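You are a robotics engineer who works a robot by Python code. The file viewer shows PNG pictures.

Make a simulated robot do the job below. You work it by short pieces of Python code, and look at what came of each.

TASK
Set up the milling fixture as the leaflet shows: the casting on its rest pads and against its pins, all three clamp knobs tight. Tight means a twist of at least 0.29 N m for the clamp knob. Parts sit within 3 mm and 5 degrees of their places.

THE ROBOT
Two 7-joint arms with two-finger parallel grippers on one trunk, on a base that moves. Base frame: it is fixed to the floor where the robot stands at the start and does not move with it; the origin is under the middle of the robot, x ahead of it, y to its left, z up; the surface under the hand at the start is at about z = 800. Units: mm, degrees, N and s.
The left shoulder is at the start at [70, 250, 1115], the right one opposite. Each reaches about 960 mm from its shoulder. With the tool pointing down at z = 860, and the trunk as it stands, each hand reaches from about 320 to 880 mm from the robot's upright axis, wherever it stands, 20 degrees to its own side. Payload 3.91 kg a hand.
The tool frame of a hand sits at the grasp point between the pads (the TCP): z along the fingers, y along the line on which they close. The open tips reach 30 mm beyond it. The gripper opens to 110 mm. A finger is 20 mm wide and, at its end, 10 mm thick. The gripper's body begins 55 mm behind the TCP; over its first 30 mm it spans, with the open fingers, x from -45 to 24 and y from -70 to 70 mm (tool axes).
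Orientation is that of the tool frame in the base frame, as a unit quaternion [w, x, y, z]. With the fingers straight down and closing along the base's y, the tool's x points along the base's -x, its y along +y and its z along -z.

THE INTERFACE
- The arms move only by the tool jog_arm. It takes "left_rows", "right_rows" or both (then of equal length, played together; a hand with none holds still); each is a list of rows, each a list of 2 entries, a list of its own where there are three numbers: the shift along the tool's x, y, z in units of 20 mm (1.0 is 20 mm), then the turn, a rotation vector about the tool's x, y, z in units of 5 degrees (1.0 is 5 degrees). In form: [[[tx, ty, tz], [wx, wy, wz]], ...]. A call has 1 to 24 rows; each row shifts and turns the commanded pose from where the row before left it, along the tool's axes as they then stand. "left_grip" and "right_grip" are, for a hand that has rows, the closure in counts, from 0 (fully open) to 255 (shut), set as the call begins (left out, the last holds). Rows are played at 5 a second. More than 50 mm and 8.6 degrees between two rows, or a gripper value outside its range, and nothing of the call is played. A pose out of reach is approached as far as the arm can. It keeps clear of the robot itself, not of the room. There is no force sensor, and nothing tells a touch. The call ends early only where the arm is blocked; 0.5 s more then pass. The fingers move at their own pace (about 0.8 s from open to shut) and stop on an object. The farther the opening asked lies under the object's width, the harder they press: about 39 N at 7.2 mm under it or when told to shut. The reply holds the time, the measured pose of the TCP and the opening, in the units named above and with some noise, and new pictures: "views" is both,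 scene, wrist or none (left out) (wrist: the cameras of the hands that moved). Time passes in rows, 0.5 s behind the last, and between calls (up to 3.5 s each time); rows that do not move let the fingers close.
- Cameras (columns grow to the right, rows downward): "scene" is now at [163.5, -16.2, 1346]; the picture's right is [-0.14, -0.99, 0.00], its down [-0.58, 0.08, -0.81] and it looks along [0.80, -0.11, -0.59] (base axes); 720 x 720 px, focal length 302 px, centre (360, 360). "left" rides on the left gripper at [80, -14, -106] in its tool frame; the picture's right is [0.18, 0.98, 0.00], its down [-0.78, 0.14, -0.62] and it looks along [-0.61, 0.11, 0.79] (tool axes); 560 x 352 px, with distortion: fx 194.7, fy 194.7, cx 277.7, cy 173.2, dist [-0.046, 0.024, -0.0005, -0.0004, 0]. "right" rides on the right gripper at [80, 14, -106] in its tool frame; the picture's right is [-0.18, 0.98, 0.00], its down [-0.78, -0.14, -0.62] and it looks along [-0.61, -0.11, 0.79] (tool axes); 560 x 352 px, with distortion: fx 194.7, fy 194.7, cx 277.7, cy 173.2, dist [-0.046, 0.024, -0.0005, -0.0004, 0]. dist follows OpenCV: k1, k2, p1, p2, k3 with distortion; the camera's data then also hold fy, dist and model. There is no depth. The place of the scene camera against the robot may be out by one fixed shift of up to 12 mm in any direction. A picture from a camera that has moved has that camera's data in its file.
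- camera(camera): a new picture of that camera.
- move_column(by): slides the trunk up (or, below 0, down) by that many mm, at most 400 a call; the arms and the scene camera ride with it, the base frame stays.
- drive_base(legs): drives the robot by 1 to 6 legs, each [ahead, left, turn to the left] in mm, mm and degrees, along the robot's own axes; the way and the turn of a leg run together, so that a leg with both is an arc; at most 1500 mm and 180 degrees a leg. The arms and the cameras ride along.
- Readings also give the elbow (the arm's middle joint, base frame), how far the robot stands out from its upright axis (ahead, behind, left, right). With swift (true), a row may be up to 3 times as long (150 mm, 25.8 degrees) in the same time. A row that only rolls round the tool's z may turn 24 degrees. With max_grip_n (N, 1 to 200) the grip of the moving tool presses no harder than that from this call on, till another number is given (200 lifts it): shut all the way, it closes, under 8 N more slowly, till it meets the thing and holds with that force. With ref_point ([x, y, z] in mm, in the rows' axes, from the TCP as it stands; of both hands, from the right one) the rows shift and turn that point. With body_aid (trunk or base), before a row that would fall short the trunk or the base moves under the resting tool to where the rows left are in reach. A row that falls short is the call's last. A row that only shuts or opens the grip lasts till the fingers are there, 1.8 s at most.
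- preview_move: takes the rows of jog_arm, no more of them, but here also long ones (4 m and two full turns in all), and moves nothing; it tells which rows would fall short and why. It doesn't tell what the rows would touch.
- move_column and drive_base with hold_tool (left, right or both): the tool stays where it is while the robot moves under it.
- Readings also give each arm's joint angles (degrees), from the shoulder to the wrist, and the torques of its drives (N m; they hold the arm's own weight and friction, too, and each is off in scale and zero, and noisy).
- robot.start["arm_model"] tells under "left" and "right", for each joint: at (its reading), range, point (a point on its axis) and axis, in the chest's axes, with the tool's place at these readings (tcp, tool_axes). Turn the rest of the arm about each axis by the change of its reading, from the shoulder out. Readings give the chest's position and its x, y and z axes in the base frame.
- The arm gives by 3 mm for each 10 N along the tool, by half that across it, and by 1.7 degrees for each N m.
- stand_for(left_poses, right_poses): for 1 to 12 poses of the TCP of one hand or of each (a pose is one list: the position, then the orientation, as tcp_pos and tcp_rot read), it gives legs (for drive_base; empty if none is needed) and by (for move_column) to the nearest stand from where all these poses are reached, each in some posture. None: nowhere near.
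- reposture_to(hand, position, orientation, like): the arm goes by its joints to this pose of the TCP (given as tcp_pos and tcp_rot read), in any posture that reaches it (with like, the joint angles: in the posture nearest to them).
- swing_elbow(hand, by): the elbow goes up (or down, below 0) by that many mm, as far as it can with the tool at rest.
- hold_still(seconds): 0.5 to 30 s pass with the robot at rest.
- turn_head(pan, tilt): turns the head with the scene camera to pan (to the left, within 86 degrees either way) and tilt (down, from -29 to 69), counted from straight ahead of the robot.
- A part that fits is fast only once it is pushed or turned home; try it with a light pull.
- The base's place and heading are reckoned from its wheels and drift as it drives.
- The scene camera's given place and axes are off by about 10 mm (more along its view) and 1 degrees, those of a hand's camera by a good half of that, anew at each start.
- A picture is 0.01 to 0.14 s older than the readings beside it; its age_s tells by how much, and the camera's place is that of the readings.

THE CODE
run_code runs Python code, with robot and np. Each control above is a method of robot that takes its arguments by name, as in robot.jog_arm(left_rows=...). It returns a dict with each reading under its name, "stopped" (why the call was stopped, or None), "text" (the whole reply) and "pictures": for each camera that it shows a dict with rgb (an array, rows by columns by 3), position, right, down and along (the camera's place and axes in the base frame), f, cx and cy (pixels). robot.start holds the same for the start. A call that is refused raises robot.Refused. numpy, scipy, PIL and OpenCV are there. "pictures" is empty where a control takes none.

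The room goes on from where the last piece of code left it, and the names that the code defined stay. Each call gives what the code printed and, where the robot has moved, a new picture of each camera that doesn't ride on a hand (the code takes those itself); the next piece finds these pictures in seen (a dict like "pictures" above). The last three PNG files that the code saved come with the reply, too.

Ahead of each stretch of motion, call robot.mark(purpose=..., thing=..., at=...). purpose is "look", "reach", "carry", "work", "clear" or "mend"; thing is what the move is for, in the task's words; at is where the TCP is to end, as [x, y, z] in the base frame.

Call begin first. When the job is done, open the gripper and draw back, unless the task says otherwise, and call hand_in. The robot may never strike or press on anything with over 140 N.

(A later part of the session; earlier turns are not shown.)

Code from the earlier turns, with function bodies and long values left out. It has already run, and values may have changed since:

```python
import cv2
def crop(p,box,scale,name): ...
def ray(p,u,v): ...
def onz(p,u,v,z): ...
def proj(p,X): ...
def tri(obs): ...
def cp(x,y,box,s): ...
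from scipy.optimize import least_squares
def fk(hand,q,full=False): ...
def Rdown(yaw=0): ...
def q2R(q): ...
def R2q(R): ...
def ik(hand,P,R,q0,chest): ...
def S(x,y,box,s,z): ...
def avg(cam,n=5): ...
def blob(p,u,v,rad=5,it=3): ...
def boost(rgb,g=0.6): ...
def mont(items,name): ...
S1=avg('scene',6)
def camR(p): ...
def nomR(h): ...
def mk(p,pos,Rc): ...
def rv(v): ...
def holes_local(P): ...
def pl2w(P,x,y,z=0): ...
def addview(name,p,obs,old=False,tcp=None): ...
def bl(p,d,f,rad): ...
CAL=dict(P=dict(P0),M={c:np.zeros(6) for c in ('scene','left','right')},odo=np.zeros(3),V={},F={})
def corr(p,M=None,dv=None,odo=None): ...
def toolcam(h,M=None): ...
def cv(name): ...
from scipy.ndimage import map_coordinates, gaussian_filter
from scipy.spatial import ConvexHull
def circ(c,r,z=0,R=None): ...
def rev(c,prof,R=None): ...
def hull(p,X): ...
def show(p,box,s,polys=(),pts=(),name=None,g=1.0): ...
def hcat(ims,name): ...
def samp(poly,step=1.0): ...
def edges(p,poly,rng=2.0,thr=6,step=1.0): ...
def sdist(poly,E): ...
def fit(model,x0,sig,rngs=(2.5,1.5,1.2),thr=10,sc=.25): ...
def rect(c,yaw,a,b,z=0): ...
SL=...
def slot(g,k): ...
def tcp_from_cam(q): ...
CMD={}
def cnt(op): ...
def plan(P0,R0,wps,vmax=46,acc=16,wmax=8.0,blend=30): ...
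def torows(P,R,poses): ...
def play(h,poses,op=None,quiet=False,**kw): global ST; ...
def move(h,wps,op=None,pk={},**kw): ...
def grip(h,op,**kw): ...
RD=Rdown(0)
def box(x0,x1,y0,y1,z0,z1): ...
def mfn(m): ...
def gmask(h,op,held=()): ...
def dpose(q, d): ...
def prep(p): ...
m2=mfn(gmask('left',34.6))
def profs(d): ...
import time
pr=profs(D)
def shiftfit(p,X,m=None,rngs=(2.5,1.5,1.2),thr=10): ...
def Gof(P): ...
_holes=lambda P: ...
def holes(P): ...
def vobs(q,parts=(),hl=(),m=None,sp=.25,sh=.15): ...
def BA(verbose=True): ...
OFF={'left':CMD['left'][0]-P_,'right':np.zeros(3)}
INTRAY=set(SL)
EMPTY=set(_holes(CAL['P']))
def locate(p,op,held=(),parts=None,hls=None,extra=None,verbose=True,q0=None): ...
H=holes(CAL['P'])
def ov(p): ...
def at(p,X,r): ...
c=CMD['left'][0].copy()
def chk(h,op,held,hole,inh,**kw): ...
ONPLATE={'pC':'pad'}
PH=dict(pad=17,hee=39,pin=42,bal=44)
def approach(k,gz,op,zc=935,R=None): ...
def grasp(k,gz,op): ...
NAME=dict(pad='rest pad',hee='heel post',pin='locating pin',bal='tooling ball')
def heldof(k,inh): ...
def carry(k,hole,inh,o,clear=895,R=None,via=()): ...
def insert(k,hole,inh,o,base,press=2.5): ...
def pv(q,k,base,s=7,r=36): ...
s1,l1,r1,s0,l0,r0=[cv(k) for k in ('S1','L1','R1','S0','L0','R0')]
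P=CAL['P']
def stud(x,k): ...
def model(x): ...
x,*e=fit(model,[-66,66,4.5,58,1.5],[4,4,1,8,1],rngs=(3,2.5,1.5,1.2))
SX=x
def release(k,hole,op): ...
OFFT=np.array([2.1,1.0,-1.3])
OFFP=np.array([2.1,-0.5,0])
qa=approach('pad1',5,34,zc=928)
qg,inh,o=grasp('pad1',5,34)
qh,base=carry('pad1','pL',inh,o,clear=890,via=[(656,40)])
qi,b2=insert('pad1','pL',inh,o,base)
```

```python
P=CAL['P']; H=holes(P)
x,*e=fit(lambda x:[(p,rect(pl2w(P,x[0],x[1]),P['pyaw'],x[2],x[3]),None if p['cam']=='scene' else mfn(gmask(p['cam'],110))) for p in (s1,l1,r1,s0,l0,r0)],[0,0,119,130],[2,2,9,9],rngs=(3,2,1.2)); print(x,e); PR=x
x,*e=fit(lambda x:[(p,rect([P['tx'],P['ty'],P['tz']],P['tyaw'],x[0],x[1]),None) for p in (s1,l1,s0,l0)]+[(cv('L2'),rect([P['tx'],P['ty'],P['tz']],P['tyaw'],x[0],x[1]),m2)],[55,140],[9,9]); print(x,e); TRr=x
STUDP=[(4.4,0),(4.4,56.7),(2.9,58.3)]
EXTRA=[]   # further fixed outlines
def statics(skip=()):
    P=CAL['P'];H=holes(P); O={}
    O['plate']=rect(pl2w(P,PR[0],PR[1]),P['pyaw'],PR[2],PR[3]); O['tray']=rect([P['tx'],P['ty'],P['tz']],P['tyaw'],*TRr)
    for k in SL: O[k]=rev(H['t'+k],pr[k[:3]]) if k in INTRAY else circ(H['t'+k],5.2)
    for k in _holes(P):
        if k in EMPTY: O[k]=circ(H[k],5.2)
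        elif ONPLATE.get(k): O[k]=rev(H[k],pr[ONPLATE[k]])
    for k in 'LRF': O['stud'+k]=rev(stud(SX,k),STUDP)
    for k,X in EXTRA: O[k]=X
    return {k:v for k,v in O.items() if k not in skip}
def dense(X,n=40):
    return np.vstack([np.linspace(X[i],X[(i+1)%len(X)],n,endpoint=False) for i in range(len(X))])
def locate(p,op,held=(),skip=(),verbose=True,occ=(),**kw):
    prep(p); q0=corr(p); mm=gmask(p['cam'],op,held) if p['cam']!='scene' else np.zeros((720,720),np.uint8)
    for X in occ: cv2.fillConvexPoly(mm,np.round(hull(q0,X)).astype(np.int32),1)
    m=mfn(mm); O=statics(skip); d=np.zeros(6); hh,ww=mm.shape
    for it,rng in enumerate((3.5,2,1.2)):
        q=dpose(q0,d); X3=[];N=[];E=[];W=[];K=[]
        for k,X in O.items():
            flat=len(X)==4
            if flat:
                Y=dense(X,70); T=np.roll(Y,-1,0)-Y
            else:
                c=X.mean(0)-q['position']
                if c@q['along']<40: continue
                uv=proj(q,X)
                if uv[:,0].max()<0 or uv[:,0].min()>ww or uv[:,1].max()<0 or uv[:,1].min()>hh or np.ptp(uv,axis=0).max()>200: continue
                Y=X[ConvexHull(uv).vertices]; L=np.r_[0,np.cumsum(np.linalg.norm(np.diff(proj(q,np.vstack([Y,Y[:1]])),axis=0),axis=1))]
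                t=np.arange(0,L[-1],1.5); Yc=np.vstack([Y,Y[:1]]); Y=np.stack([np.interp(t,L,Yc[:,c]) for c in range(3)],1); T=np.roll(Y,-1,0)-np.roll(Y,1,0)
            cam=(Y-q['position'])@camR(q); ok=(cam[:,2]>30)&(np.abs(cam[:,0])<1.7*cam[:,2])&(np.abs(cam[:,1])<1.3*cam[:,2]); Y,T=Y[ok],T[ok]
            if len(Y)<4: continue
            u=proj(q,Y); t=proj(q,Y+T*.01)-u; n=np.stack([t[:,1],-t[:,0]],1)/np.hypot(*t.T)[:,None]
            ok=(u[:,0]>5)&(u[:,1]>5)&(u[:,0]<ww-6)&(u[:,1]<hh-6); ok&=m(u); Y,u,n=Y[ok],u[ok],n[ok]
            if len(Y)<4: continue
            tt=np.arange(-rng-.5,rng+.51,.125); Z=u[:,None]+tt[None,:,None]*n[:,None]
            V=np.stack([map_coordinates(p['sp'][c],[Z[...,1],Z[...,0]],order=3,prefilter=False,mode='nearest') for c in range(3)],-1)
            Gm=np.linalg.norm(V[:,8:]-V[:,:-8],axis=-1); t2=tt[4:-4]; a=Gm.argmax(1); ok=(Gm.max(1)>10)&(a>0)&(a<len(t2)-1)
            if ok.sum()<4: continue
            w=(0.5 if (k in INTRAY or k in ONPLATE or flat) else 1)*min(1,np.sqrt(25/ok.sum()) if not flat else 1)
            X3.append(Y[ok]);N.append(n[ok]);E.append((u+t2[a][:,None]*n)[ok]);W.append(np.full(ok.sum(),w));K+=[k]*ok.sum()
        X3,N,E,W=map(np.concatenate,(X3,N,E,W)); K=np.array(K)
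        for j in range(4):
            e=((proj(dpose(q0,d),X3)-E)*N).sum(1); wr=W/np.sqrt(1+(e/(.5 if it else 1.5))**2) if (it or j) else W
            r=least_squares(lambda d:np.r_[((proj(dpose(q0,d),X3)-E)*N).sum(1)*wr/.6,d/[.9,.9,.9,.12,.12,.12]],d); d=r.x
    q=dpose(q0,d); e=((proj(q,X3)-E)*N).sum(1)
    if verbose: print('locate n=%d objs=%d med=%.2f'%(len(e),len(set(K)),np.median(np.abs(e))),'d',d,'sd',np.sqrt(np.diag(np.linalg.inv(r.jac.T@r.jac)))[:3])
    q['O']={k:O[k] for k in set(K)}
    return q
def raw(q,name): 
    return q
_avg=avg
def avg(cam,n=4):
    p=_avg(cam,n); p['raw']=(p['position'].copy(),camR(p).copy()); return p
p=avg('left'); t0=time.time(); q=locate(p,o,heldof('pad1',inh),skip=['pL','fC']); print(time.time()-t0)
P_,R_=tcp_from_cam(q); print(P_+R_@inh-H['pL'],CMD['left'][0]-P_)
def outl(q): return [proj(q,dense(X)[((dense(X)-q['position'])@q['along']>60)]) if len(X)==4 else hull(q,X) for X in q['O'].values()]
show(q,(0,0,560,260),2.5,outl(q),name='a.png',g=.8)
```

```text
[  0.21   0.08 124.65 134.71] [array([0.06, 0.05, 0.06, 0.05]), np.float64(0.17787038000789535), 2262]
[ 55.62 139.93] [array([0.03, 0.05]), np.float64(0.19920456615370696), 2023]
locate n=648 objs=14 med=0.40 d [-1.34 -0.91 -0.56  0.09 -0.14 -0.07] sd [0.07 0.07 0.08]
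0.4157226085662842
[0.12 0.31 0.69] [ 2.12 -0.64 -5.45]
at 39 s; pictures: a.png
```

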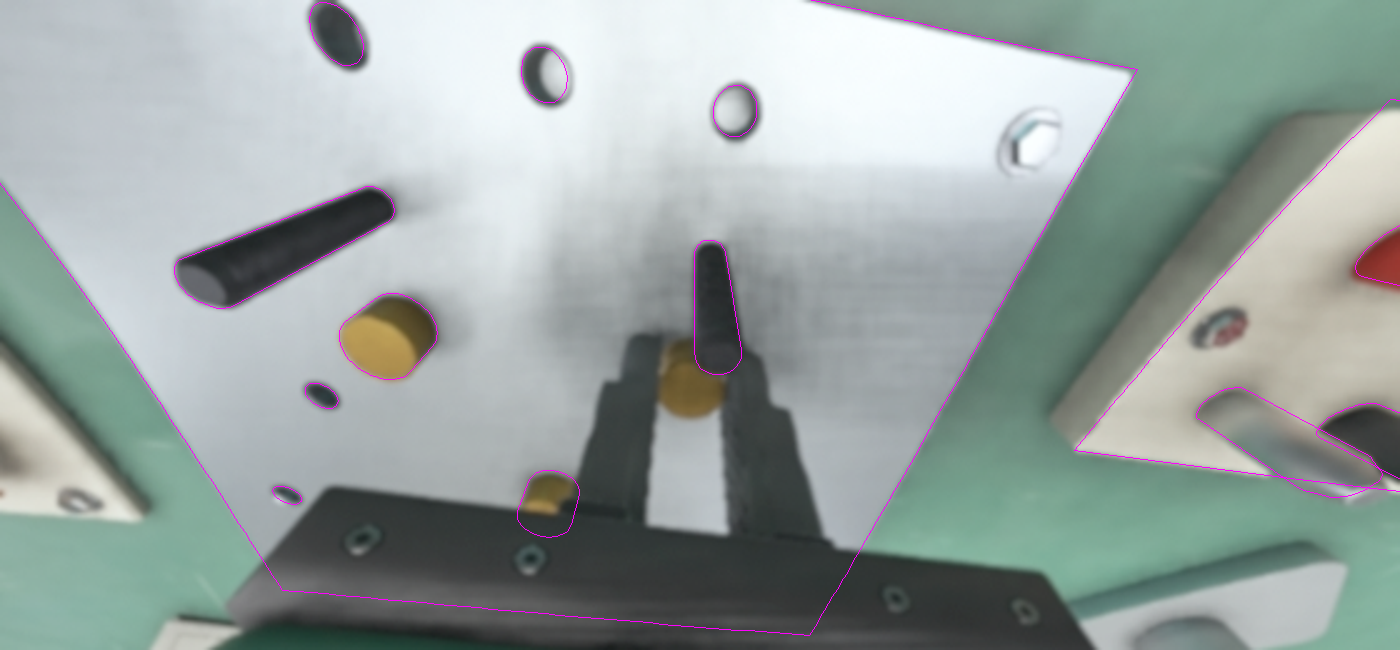

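```python
_st=statics
def statics(skip=()):
    O=_st(skip)
    for k,X in O.items():
        if len(X)==48 and (k in EMPTY or k in SL): c=X.mean(0); O[k]=c+(X-c)*5.6/5.2
    return O
def sphere(c,r): return rev(c,[(r*np.cos(a),r*np.sin(a)) for a in np.linspace(-1.5,1.5,15)])
l2=cv('L2')
x,*e=fit(lambda x:[(p,sphere(H['tball']+[0,0,x[0]],x[1]),None) for p in (s1,l2,r0)],[35,8],[3,2]); print('ball',x,e)
release('pad1','pL',34)
qa=approach('ball',4,32,zc=928)
qg,inh,o=grasp('ball',4,32)
hcat([pv(qa,'ball',H['tball']),pv(qg,'ball',H['tball'])],'a.png')
```

```text
ball [35.21  7.72] [array([0.2 , 0.08]), np.float64(0.3308493396891775), 137]
t=39.8 left rows=1 cmd=[657.1 -73.  853.7] read-cmd=[-0.8  0.4  1.4] rot=[ 0.   0.1 -0.1] op=34.5 q=[83, 24, -92, 106, -98, 87, -97] tq=[32.44, 0.36, 7.62, 1.43, 0.0, -0.12, 0.15]
t=42.7 left rows=10 cmd=[587.3 121.9 900.8] read-cmd=[-1.  -0.2  0.8] rot=[ 0.   0.  -0.1] op=31.5 q=[85, 56, -88, 129, -94, 90, -107] tq=[25.85, 1.04, 7.18, 0.43, 0.1, 0.08, 0.13]
locate n=1041 objs=19 med=0.19 d [-0.77  0.34  0.28  0.02  0.03  0.09] sd [0.1  0.13 0.1 ]
OFF [ 1.16  0.57 -0.86]
t=44.0 left rows=4 cmd=[586.3 121.5 853.2] read-cmd=[-1.2  0.2  1.7] rot=[ 0.   0.  -0.1] op=31.5 q=[81, 56, -92, 128, -100, 86, -107] tq=[24.86, 2.27, 6.96, 1.83, -0.05, -0.06, 0.02]
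t=44.5 left rows=1 cmd=[586.3 121.5 853.2] read-cmd=[-1.3  0.2  1.7] rot=[ 0.1  0.1 -0.1] op=16.9 q=[81, 56, -92, 128, -100, 86, -107] tq=[25.43, 1.47, 7.35, 1.33, 0.03, 0.0, 0.1]
locate n=878 objs=17 med=0.26 d [ 0.85 -0.33 -0.22 -0.05  0.09  0.02] sd [0.07 0.11 0.1 ]
in hand [-0.41 -0.47 33.91]
at 45 s; pictures: scene, a.png
```

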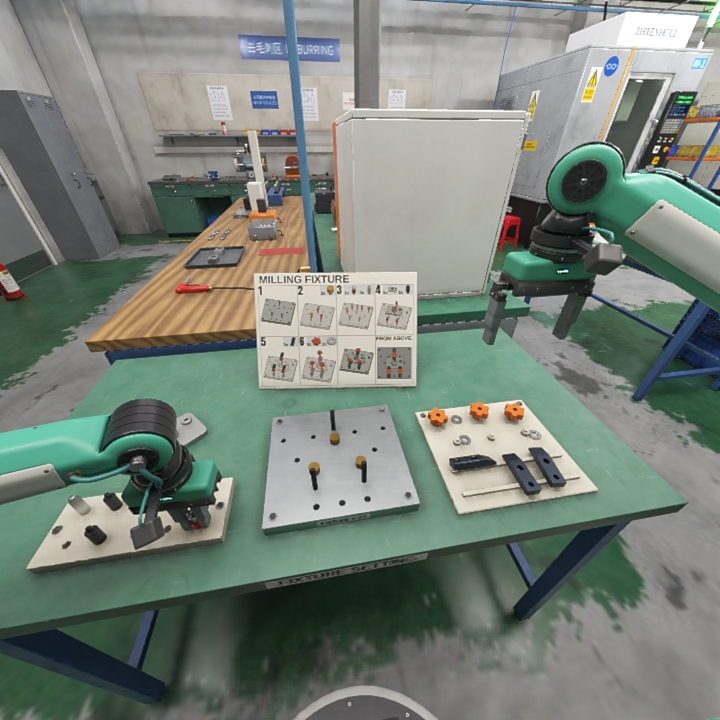

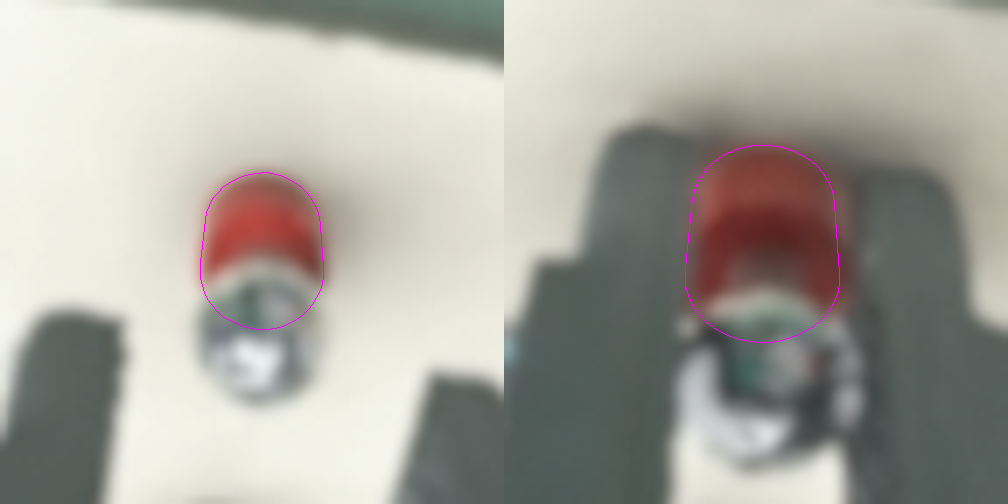

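```python
def carry(k,hole,inh,o,clear=895,R=None,via=()):
    H=holes(CAL['P']); R=CMD['left'][1] if R is None else R
    t=H[hole]+OFFP-R@inh; c=CMD['left'][0]; zc=clear+inh[2]
    robot.mark(purpose='carry',thing=NAME[k[:3]],at=(H[hole]-R@inh).round(1).tolist())
    move('left',[(c+[0,0,18],None,18),([c[0],c[1],zc],None),*[([a,b,zc],None) for a,b in via],([t[0],t[1],zc],R),(t+[0,0,23],R)],op=0,pk=dict(blend=35))
    p=avg('left'); q=locate(p,o,heldof(k,inh),skip=[hole,'fC'])
    P_,R_=tcp_from_cam(q); base=P_+R_@inh; OFF['left']=CMD['left'][0]-P_; print('base-hole',base-H[hole],'OFF',OFF['left'])
    return q,base
def insert(k,hole,inh,o,base,press=2.0):
    H=holes(CAL['P']); c,R=CMD['left']; d=H[hole]-base
    move('left',[(c+[d[0],d[1],-4],R,10),(c+d+[0,0,-press],R,7)],op=0,pk=dict(blend=3))
    return chk('left',o,heldof(k,inh),H[hole],inh,skip=[hole,'fC'])
qh,base=carry('ball','bRR',inh,o,clear=908)
assert np.abs((base-H['bRR'])[:2]).max()<4
qi,b2=insert('ball','bRR',inh,o,base)
hcat([pv(qh,'ball',base),pv(qi,'ball',b2)],'a.png')
```

```text
t=48.6 left rows=15 cmd=[ 746.  -223.9  881.3] read-cmd=[-3.7 -0.8  1. ] rot=[ 0.1  0.1 -0.1] op=16.9 q=[86, 0, -91, 73, -94, 88, -106] tq=[40.12, 0.02, 8.5, 0.42, 0.11, 0.06, 0.1]
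locate n=555 objs=10 med=0.26 d [-1.5   0.68 -0.7  -0.09 -0.08  0.02] sd [0.16 0.12 0.25]
base-hole [-1.14 -0.43 23.43] OFF [ 3.25  0.   -0.43]
t=49.9 left rows=5 cmd=[ 747.2 -223.5  855.9] read-cmd=[-3.9 -0.3  1.9] rot=[ 0.1  0.2 -0.1] op=16.9 q=[84, -1, -92, 72, -95, 86, -107] tq=[37.68, 0.48, 7.56, -0.28, -0.63, -0.4, 0.03]
locate n=490 objs=10 med=0.28 d [-0.65  1.28 -0.81  0.03 -0.07 -0.01] sd [0.13 0.1  0.23]
base-hole [ 0.02 -0.15  0.3 ] cmd-actual [ 3.1   0.1  -2.73]
at 50 s; pictures: scene, a.png
```

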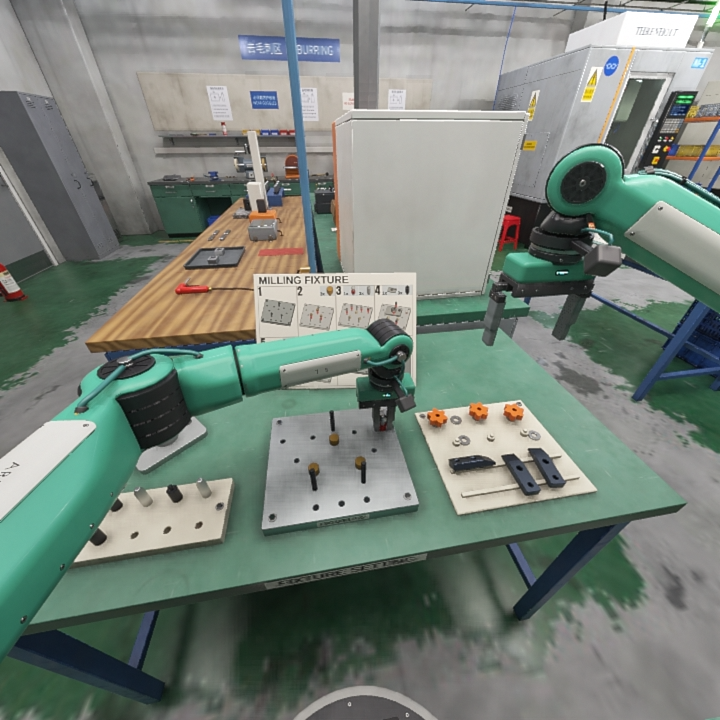

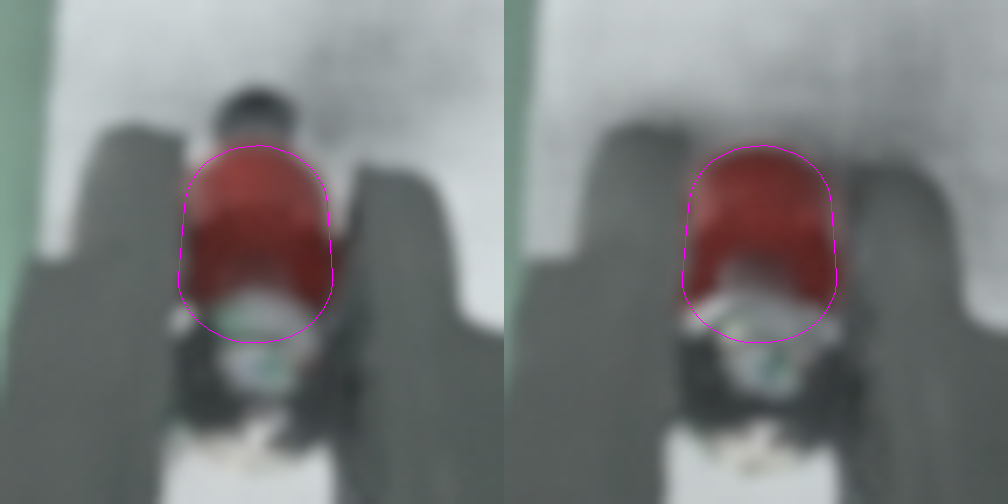

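```python
OFFT=np.array([1.3,0.5,-1.0]); OFFP=np.array([2.7,-0.2,-0.4])
release('ball','bRR',32)
qa=approach('pin3',10,30,zc=938)
qg,inh,o=grasp('pin3',10,30)
assert 14<o<18
qh,base=carry('pin3','bR',inh,o,clear=908)
assert np.abs((base-H['bR'])[:2]).max()<4
qi,b2=insert('pin3','bR',inh,o,base)
hcat([pv(qa,'pin3',H['tpin3'],5),pv(qg,'pin3',H['tpin3'],5),pv(qh,'pin3',base,5),pv(qi,'pin3',b2,5)],'a.png')
```

```text
t=50.6 left rows=1 cmd=[ 747.2 -223.5  855.9] read-cmd=[-2.3  0.2  1.6] rot=[ 0.  -0.2  0. ] op=31.8 q=[84, -1, -92, 72, -95, 86, -107] tq=[39.52, 0.11, 8.3, 0.95, 0.08, -0.02, 0.07]
t=54.3 left rows=13 cmd=[641.5 122.7 899.1] read-cmd=[-0.5  2.8  1.2] rot=[ 0.  -0.1  0. ] op=30.4 q=[86, 53, -89, 120, -94, 90, -113] tq=[28.7, 0.84, 8.05, 0.25, 0.12, 0.08, 0.08]
locate n=1208 objs=21 med=0.26 d [ 0.45  0.21 -0.31  0.08  0.03  0.05] sd [0.1  0.09 0.08]
OFF [ 1.65 -1.27 -1.66]
t=55.5 left rows=4 cmd=[641.8 120.9 858.4] read-cmd=[-2.6  0.3  0.9] rot=[ 0.1 -0.1  0. ] op=30.4 q=[82, 52, -91, 119, -98, 86, -113] tq=[27.94, 1.36, 7.78, 1.14, -0.04, -0.03, 0.1]
t=56.0 left rows=1 cmd=[641.8 120.9 858.4] read-cmd=[-2.7  0.3  1.1] rot=[ 0.1 -0.1  0. ] op=14.9 q=[82, 52, -91, 119, -98, 86, -113] tq=[27.84, 1.39, 8.04, 1.15, 0.07, -0.04, 0.06]
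locate n=903 objs=17 med=0.29 d [0.74 1.3  0.19 0.11 0.06 0.03] sd [0.07 0.07 0.08]
in hand [-0.69  0.71 39.33]
t=59.7 left rows=13 cmd=[ 744.9 -160.6  886.3] read-cmd=[-2.   0.5 -0. ] rot=[ 0.1 -0.1  0. ] op=14.9 q=[87, 8, -91, 82, -93, 88, -106] tq=[38.93, 0.43, 8.72, 0.66, 0.07, -0.04, 0.04]
locate n=506 objs=10 med=0.27 d [-0.88 -1.74 -0.21  0.06 -0.01 -0.03] sd [0.13 0.12 0.15]
base-hole [ 0.84 -0.05 22.79] OFF [ 1.97  0.02 -0.19]
t=60.8 left rows=4 cmd=[ 744.1 -160.5  861.5] read-cmd=[-1.6  0.   1.3] rot=[ 0.  -0.1  0. ] op=14.9 q=[86, 8, -92, 82, -94, 87, -106] tq=[35.75, 0.52, 7.33, 0.45, -0.01, -0.02, 0.04]
locate n=508 objs=10 med=0.29 d [-0.22 -0.31 -0.75  0.07  0.01  0.01] sd [0.1  0.09 0.12]
base-hole [ 0.13 -0.07 -0.06] cmd-actual [ 1.89  0.02 -2.13]
at 61 s; pictures: scene, a.png
```

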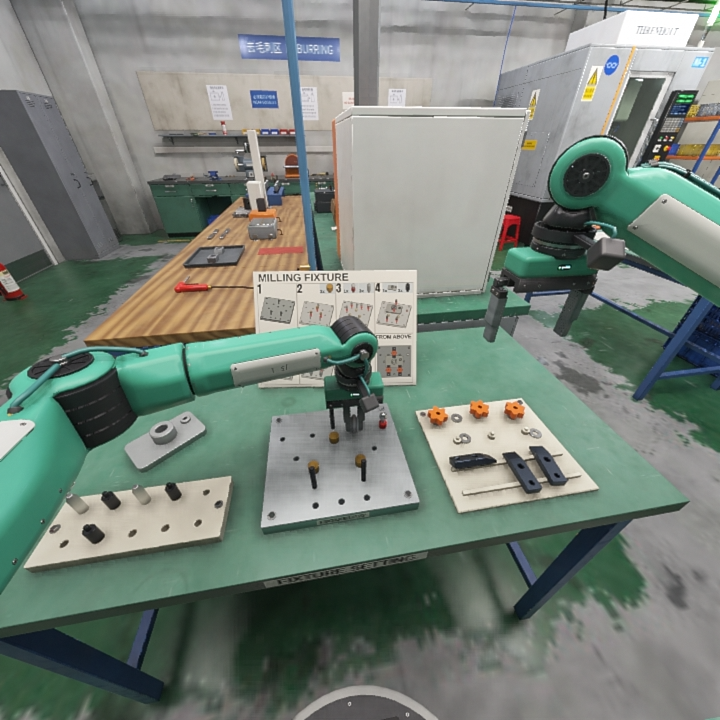

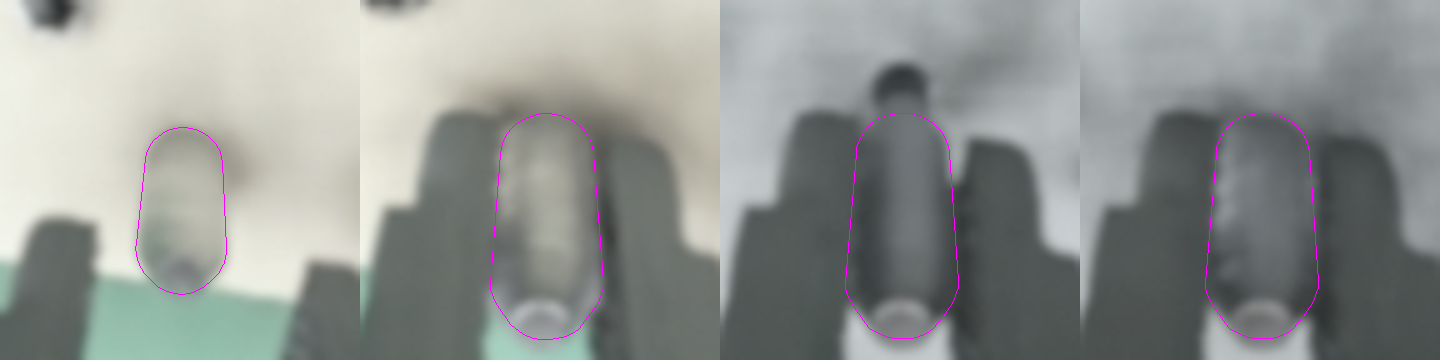

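```python
OFFT=np.array([1.6,0,-1.2]); OFFP=np.array([2.0,-0.2,-0.4])
def cycle(prev,k,hole,gz,op,clear,zc=936,via=(),w=(14,18)):
    global inh,o,base,b2,qa,qg,qh,qi
    release(*prev)
    qa=approach(k,gz,op,zc=zc)
    qg,inh,o=grasp(k,gz,op)
    assert w[0]<o<w[1]
    qh,base=carry(k,hole,inh,o,clear=clear,via=via)
    assert np.abs((base-H[hole])[:2]).max()<4
    qi,b2=insert(k,hole,inh,o,base)
    hcat([pv(qa,k,H['t'+k],5),pv(qg,k,H['t'+k],5),pv(qh,k,base,5),pv(qi,k,b2,5)],'a.png')
cycle(('pin3','bR',30),'pin2','bL',10,30,clear=892)
```

```text
t=61.4 left rows=1 cmd=[ 744.1 -160.5  861.5] read-cmd=[-2.   0.8 -1.2] rot=[0.1 0.1 0. ] op=29.9 q=[86, 8, -92, 82, -94, 86, -107] tq=[39.48, -0.32, 8.81, 0.96, -0.01, 0.06, 0.11]
t=65.2 left rows=14 cmd=[639.5 222.1 898.9] read-cmd=[-1.2  0.5  0.8] rot=[0.1 0.1 0. ] op=29.9 q=[85, 66, -88, 119, -93, 89, -127] tq=[23.85, 1.41, 8.21, 0.26, 0.0, 0.1, 0.11]
locate n=764 objs=15 med=0.20 d [ 0.85 -0.99  0.39  0.08  0.19  0.03] sd [0.12 0.11 0.11]
OFF [ 2.42 -0.37 -1.24]
t=66.5 left rows=4 cmd=[640.3 221.7 858.8] read-cmd=[-2.4  1.3 -1. ] rot=[0.1 0.  0. ] op=29.9 q=[82, 66, -90, 119, -97, 84, -127] tq=[23.83, 2.41, 7.87, 0.78, -0.02, -0.02, 0.07]
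t=67.0 left rows=1 cmd=[640.3 221.7 858.8] read-cmd=[-2.4  1.5 -1.1] rot=[0.1 0.1 0. ] op=14.8 q=[82, 66, -90, 118, -97, 84, -127] tq=[24.46, 2.51, 8.14, 1.04, 0.08, 0.02, 0.08]
locate n=721 objs=12 med=0.31 d [ 0.29 -0.4   0.61 -0.11  0.06 -0.04] sd [0.07 0.08 0.08]
in hand [-0.3  -0.32 39.03]
t=70.7 left rows=13 cmd=[742.6 -70.9 886. ] read-cmd=[-2.5  1.8  0.7] rot=[0.1 0.1 0. ] op=14.8 q=[87, 21, -90, 92, -93, 89, -109] tq=[37.96, -0.06, 9.07, 0.53, 0.17, 0.07, 0.03]
locate n=579 objs=12 med=0.20 d [ 0.66  0.54 -0.16  0.18  0.06 -0.02] sd [0.11 0.09 0.1 ]
base-hole [-0.56  1.19 23.9 ] OFF [ 2.55 -1.22 -1.3 ]
t=72.0 left rows=5 cmd=[743.2 -72.  860.1] read-cmd=[-2.7  1.3  3.1] rot=[0.2 0.  0. ] op=14.8 q=[85, 20, -91, 91, -95, 87, -109] tq=[33.28, -0.5, 7.22, 1.14, 0.11, -0.35, 0.11]
locate n=561 objs=10 med=0.24 d [-0.57 -0.43  0.53  0.05  0.04 -0.07] sd [0.09 0.08 0.11]
base-hole [ 0.22 -0.11 -0.27] cmd-actual [ 2.45 -1.11 -3.02]
at 72 s; pictures: scene, a.png
```

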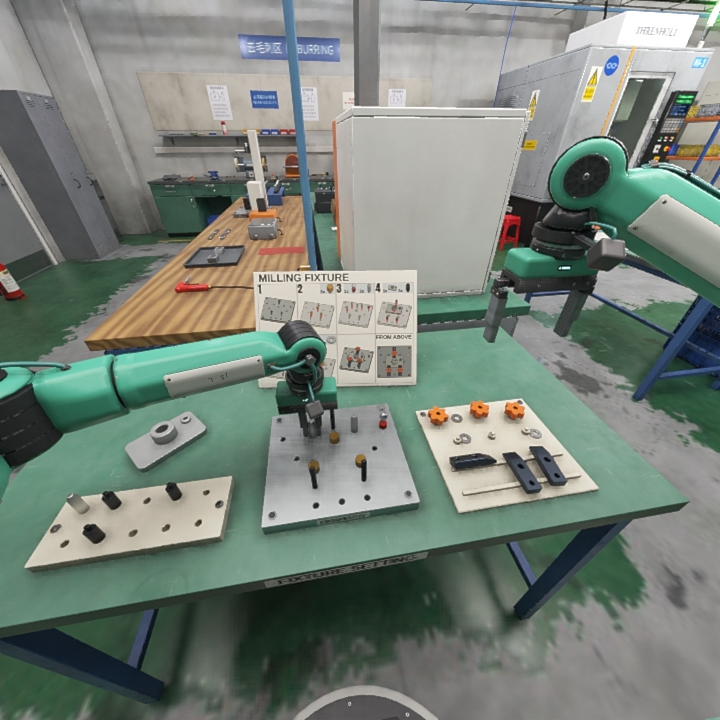

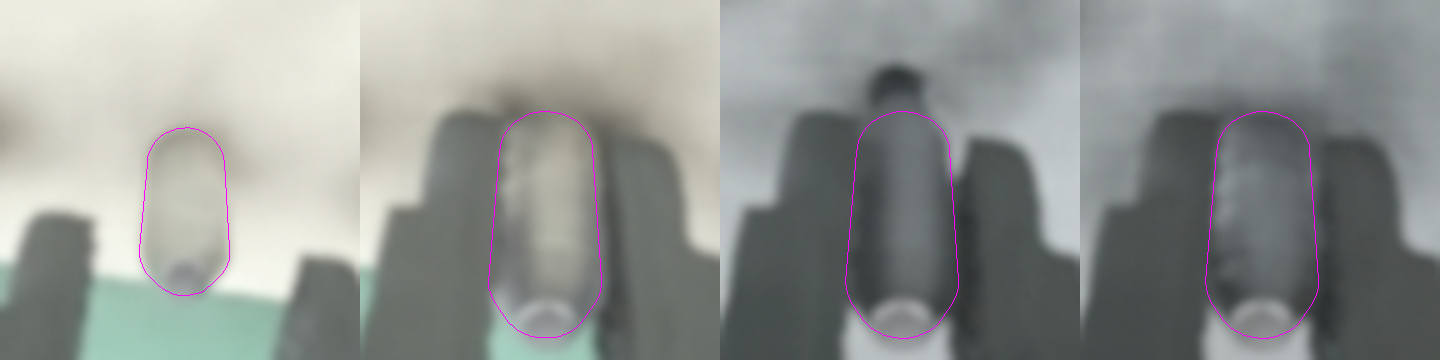

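```python
OFFP=np.array([2.3,-0.7,-0.8])
cycle(('pin2','bL',30),'pin1','sL',10,30,clear=892,zc=932)
S3=avg('scene'); 
crop(S1,(115,400,215,480),11,'b.png')
show(qa,(150,150,400,230),5,name='c.png')
```

```text
t=72.6 left rows=1 cmd=[743.2 -72.  860.1] read-cmd=[-2.2  1.6 -1.8] rot=[ 0.3 -0.1  0. ] op=30.2 q=[85, 20, -92, 91, -95, 87, -109] tq=[37.38, 0.69, 8.54, 0.74, 0.02, -0.02, 0.03]
t=76.5 left rows=14 cmd=[637.2 322.  898.9] read-cmd=[-1.1  1.4  0.3] rot=[ 0.  -0.1  0. ] op=30.2 q=[85, 76, -87, 114, -92, 88, -142] tq=[20.2, 1.57, 8.53, 0.7, 0.0, 0.06, 0.12]
locate n=574 objs=12 med=0.31 d [ 0.43  0.71  1.72 -0.02  0.1   0.09] sd [0.16 0.13 0.22]
OFF [ 0.72 -0.7  -1.57]
t=77.7 left rows=4 cmd=[636.3 321.3 858.5] read-cmd=[-0.9  2.6 -0.1] rot=[ 0.   0.  -0.1] op=30.2 q=[80, 76, -89, 114, -96, 84, -142] tq=[20.4, 3.21, 8.16, 0.75, -0.02, -0.05, 0.01]
t=78.2 left rows=1 cmd=[636.3 321.3 858.5] read-cmd=[-1.2  2.2 -0.1] rot=[0. 0. 0.] op=14.3 q=[80, 76, -89, 114, -95, 84, -142] tq=[21.02, 2.63, 8.05, 0.86, 0.14, -0.06, 0.08]
locate n=500 objs=9 med=0.39 d [ 0.9  -1.24  0.99  0.02  0.09  0.09] sd [0.12 0.1  0.18]
in hand [-0.89 -0.45 39.97]
t=82.2 left rows=14 cmd=[687.9 -38.9 886.6] read-cmd=[-1.3  0.3  0.8] rot=[ 0.   0.  -0.1] op=14.3 q=[86, 28, -90, 105, -94, 89, -103] tq=[34.89, 0.98, 8.73, 0.86, -0.06, 0.01, 0.08]
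locate n=861 objs=15 med=0.20 d [ 0.59  0.12  0.02  0.2  -0.1  -0.05] sd [0.06 0.09 0.08]
base-hole [ 1.07 -0.98 23.51] OFF [ 1.23  0.41 -1.31]
t=83.5 left rows=5 cmd=[686.9 -37.9 861.1] read-cmd=[-1.  -0.7  4.1] rot=[ 0.  -0.1 -0.1] op=14.3 q=[84, 28, -92, 104, -96, 87, -103] tq=[29.06, 0.73, 5.9, 0.43, 0.07, 0.08, 0.02]
locate n=726 objs=14 med=0.29 d [-0.84  0.85  1.26  0.2  -0.   -0.02] sd [0.06 0.08 0.07]
base-hole [-0.13  0.52 -0.04] cmd-actual [ 1.45 -0.14 -3.26]
at 84 s; pictures: scene, a.png, b.png, c.png
```

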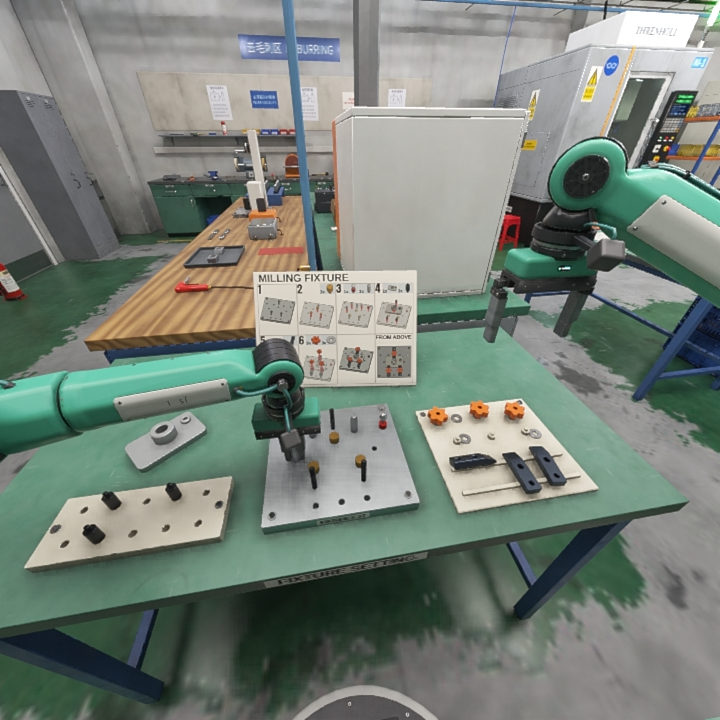

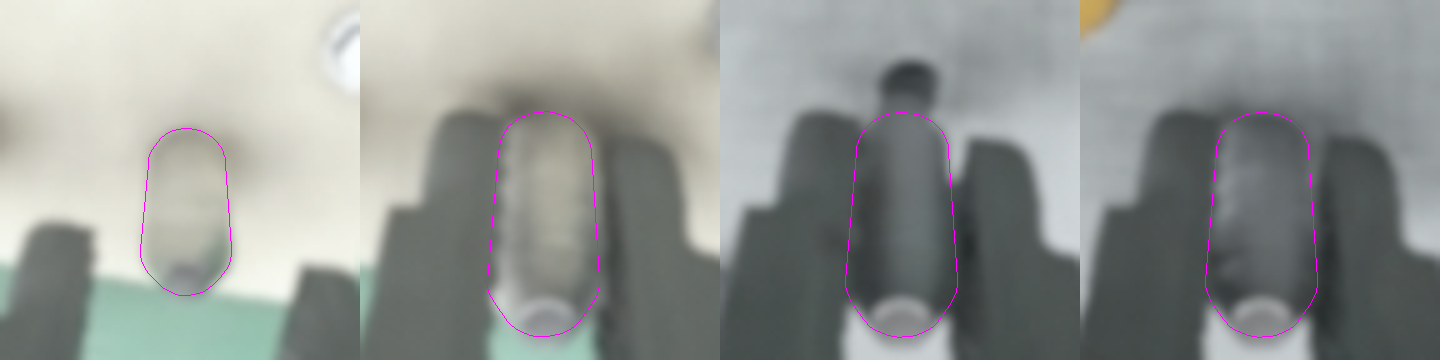

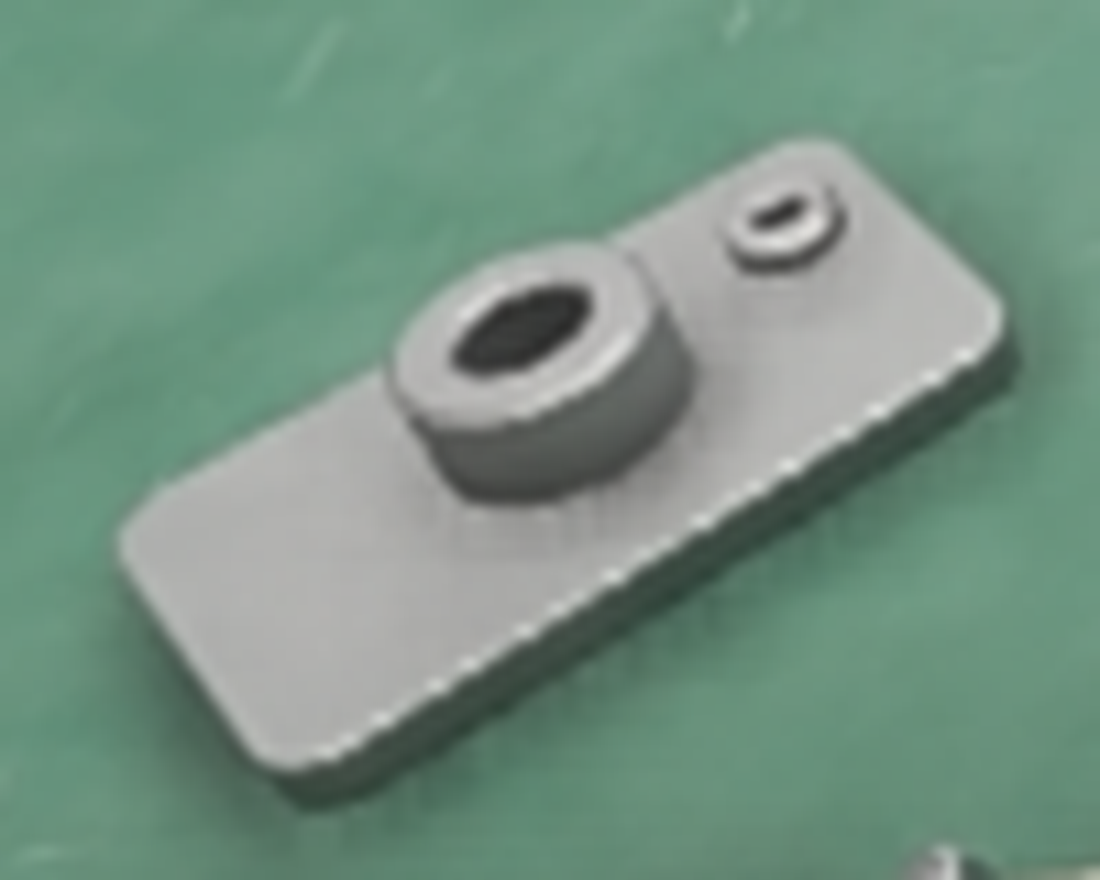

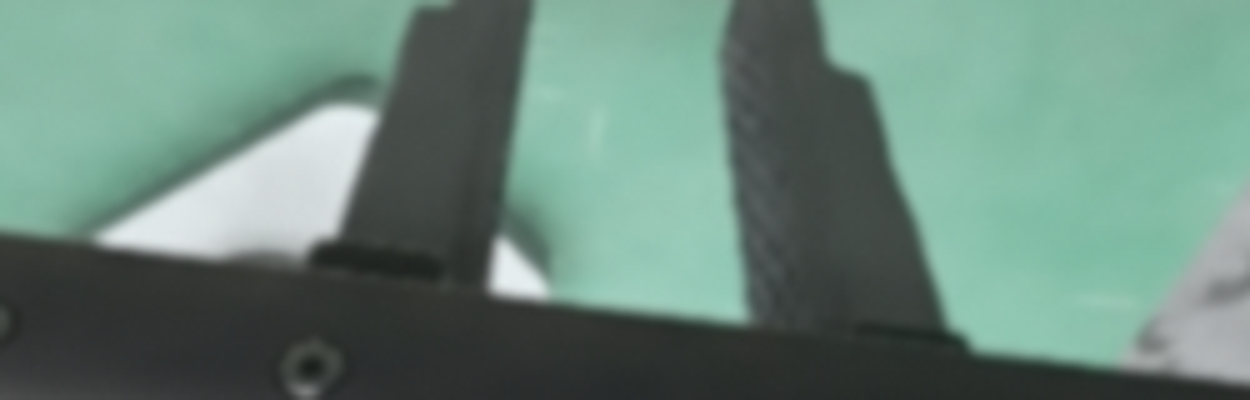

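```python
def rrect(c,yaw,a,b,r,z=0):
    pts=[]
    for i,(sx,sy) in enumerate([(1,1),(-1,1),(-1,-1),(1,-1)]):
        t=np.linspace(0,np.pi/2,7)+i*np.pi/2
        pts.append(np.stack([sx*(a-r)+r*np.cos(t),sy*(b-r)+r*np.sin(t),np.full(7,z)],1))
    return np.array(c)+np.vstack(pts)@rv([0,0,yaw]).T
s1,l1,r1,s0,l0,r0=[cv(k) for k in ('S1','L1','R1','S0','L0','R0')]
print('bore',tri([(s1,*cp(522,330,(115,400),11)),(l1,*cp(428,890,(265,30),7)),(r0,*cp(620,848,(450,35),7))]))
print('small',tri([(s1,*cp(780,212,(115,400),11)),(l1,*cp(320,942,(265,30),7)),(r0,*cp(380,932,(450,35),7))]))
for a in [(280,775),(1010,320),(815,130),(110,535)]: print(onz(s1,*cp(*a,(115,400),11),815))
ml=mfn(gmask('left',110)); mr=mfn(gmask('right',110))
def cmodel(x):
    o=[]
    for p,m in ((s1,None),(s0,None),(l1,ml),(l0,ml),(r0,mr)):
        o.append((p,rrect(x[:3],x[3],x[4],x[5],x[6]),m)); o.append((p,circ(x[:3],x[7],x[8]),m)); o.append((p,circ(x[:3],x[9],x[8]),m))
    return o
x,*e=fit(cmodel,[787,248,815,28,45,70,10,23,24,12],[9,9,5,9,9,9,4,5,6,4],rngs=(3,3,2,1.2)); print(x,e); CX=x
hcat([show(p,at(p,x[:3],45),6,[hull(q,X) for q,X,m in cmodel(x) if q is p]) for p in (s1,l1,r0)],'a.png')
```

```text
bore (array([788.77, 244.72, 842.02]), [np.float64(0.1), np.float64(0.5), np.float64(0.5)])
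small (array([833.12, 217.59, 822.71]), [np.float64(0.9), np.float64(0.5), np.float64(0.5)])
[711.88 267.06 815.  ]
[804.48 166.69 815.  ]
[866.67 223.33 815.  ]
[772.32 322.72 815.  ]
[789.43 245.18 813.76  42.32  45.59  69.93  13.7   23.41  27.29  10.94] [array([0.2 , 0.16, 0.21, 0.13, 0.11, 0.1 , 0.6 , 0.15, 0.15, 0.2 ]), np.float64(0.08430714443459009), 1110]
at 84 s; pictures: a.png
```

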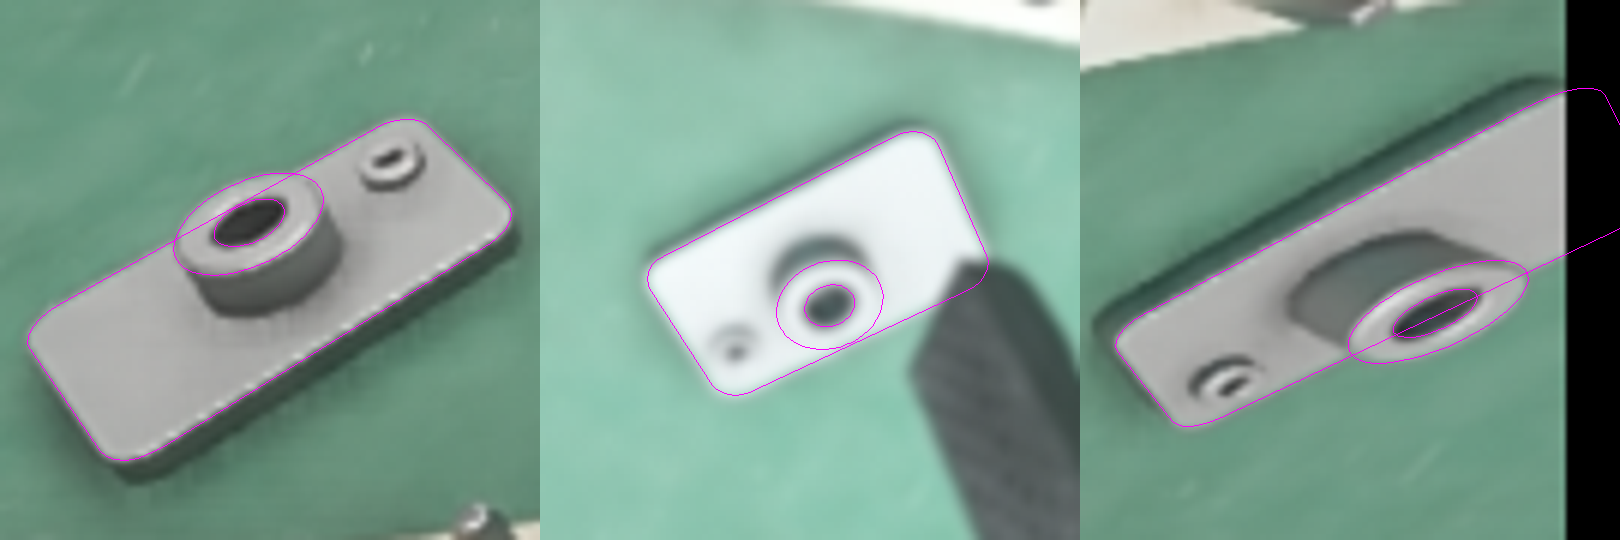

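```python
release('pin1','sL',30)
RC=Rdown(41)
robot.mark(purpose='reach',thing='casting',at=[789.4,245.2,855])
c=CMD['left'][0]; t=CX[:3]+[2.0,0,-1]
# the fingers clear the pin first, then open on the way
poses=plan(*CMD['left'],[([c[0],c[1],932],None),([t[0],t[1],925],RC),([t[0],t[1],885],RC)],blend=35)
play('left',poses,op=60)
p=avg('left'); q=corr(prep(p)); mm=mfn(gmask('left',60))
def cfit(q,mm,x0,sig=(3,3,.7,2),outs=('top','boss','bore')):
    def mdl(x):
        o=[]
        if 'top' in outs: o.append((q,rrect(x[:3],x[3],CX[4],CX[5],CX[6]),mm))
        if 'boss' in outs: o.append((q,circ(x[:3],CX[7],CX[8]),mm))
        if 'bore' in outs: o.append((q,circ(x[:3],CX[9],CX[8]),mm))
        return o
    x,*e=fit(mdl,x0,sig,rngs=(3,2,1.2)); print('casting',x,e); return x,[hull(q,X) for _,X,_ in mdl(x)]
x,ov_=cfit(q,mm,CX[:4],(3,3,2,2))
P_,R_=tcp_from_cam(q); print('tcp',P_,'cmd',CMD['left'][0],'casting-tcp',x[:3]-P_)
show(q,(130,40,430,240),4,ov_,name='a.png',g=.8)
```

```text
t=84.2 left rows=1 cmd=[686.9 -37.9 861.1] read-cmd=[-1.1  2.5 -1.3] rot=[ 0.   0.  -0.1] op=30.1 q=[84, 28, -92, 104, -96, 87, -103] tq=[35.62, 0.99, 8.85, 1.07, 0.02, -0.01, 0.1]
t=87.6 left rows=12 cmd=[791.4 245.2 885. ] read-cmd=[-0.8  2.4  1.5] rot=[ 0.1  0.  -0. ] op=60.0 q=[86, 52, -89, 89, -92, 88, -102] tq=[33.55, 0.89, 8.88, 0.29, 0.07, 0.06, 0.06]
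casting [788.1  246.95 805.7   43.09] [array([0.83, 0.38, 1.97, 0.38]), np.float64(0.3097758256417027), 45]
tcp [789.84 247.34 886.04] cmd [791.43 245.18 885.  ] casting-tcp [ -1.74  -0.39 -80.34]
at 88 s; pictures: scene, a.png
```

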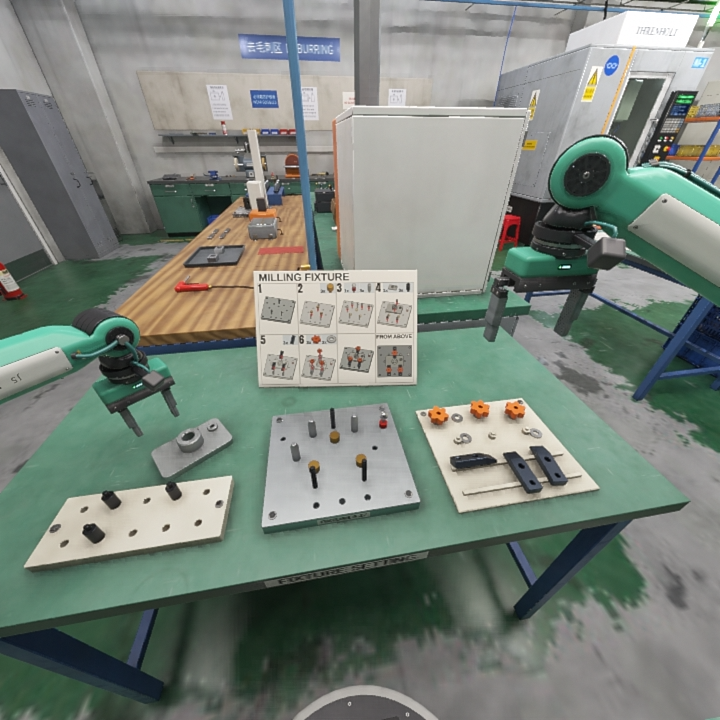

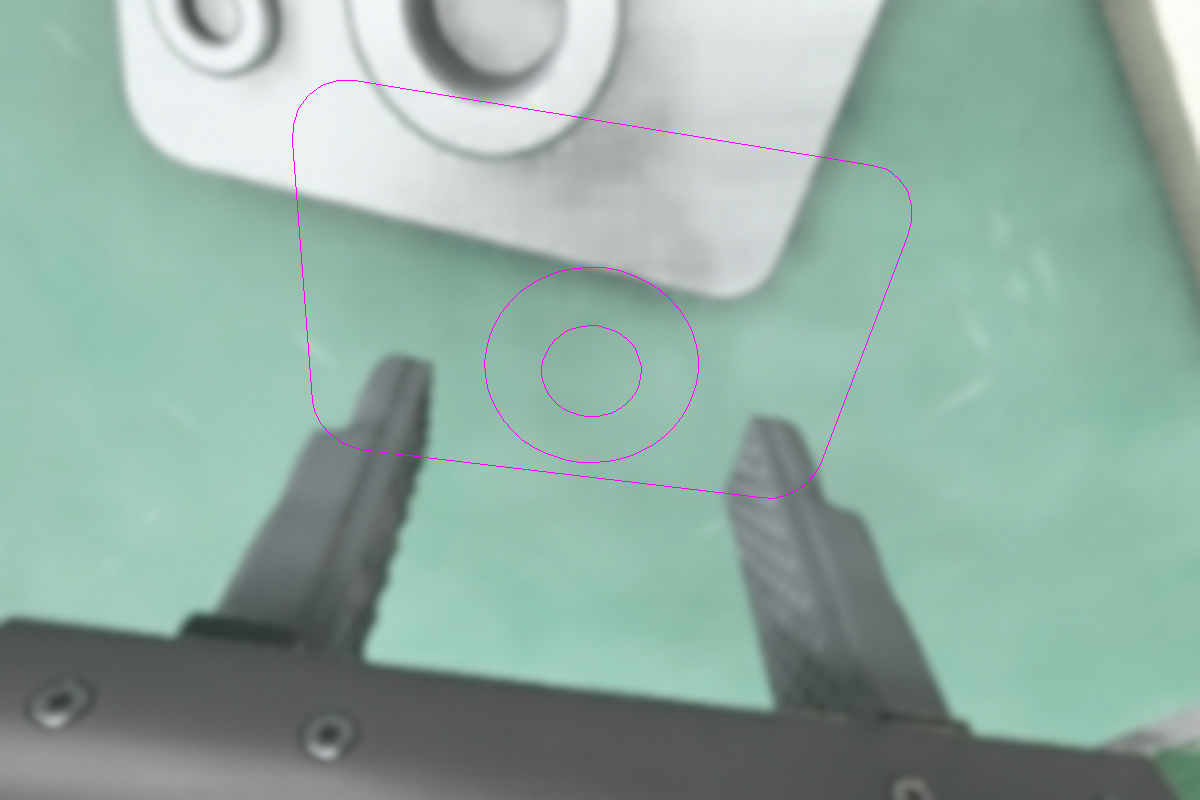

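```python
S4=avg('scene'); s4=locate(S4,0)
crop(S4,(135,400,245,490),10,'b.png')
b=onz(s4,189.5,436.5,841.1); print('bore from the scene',b)
qh=locate(p,60)
def cm(x):
    o=[]
    for pp,m in ((s4,None),(qh,mm)):
        o+=[(pp,rrect(x[:3],x[3],CX[4],CX[5],CX[6]),m),(pp,circ(x[:3],CX[7],CX[8]),m),(pp,circ(x[:3],CX[9],CX[8]),m)]
    return o
a1=onz(qh,*cp(195,165,(130,40),4),813.8);a2=onz(qh,*cp(700,292,(130,40),4),813.8); yw=np.degrees(np.arctan2(*(a2-a1)[1::-1]))-90; print(a1,a2,yw)
x,*e=fit(cm,[b[0],b[1],813.8,yw],[9,9,1,9],rngs=(4,3,2,1.2)); print(x,e); C2=x
hcat([show(s4,at(s4,x[:3],50),6,[hull(q,X) for q,X,m in cm(x) if q is s4]),show(qh,(130,0,430,200),3,[hull(q,X) for q,X,m in cm(x) if q is qh])],'a.png')
print(tcp_from_cam(qh)[0])
```

```text
locate n=1127 objs=28 med=0.18 d [ 0.24 -0.19  0.55  0.07  0.03 -0.04] sd [0.53 0.51 0.47]
bore from the scene [757.44 179.01 841.1 ]
locate n=212 objs=3 med=0.30 d [-0.24 -0.34  0.06  0.    0.02  0.11] sd [0.32 0.39 0.52]
[828.96 164.13 813.8 ] [761.31 253.67 813.8 ] 37.07386875109428
[758.52 182.46 813.54  36.99] [array([0.04, 0.06, 0.13, 0.07]), np.float64(0.22849257430642744), 804]
[789.6  247.   886.09]
at 88 s; pictures: b.png, a.png
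```

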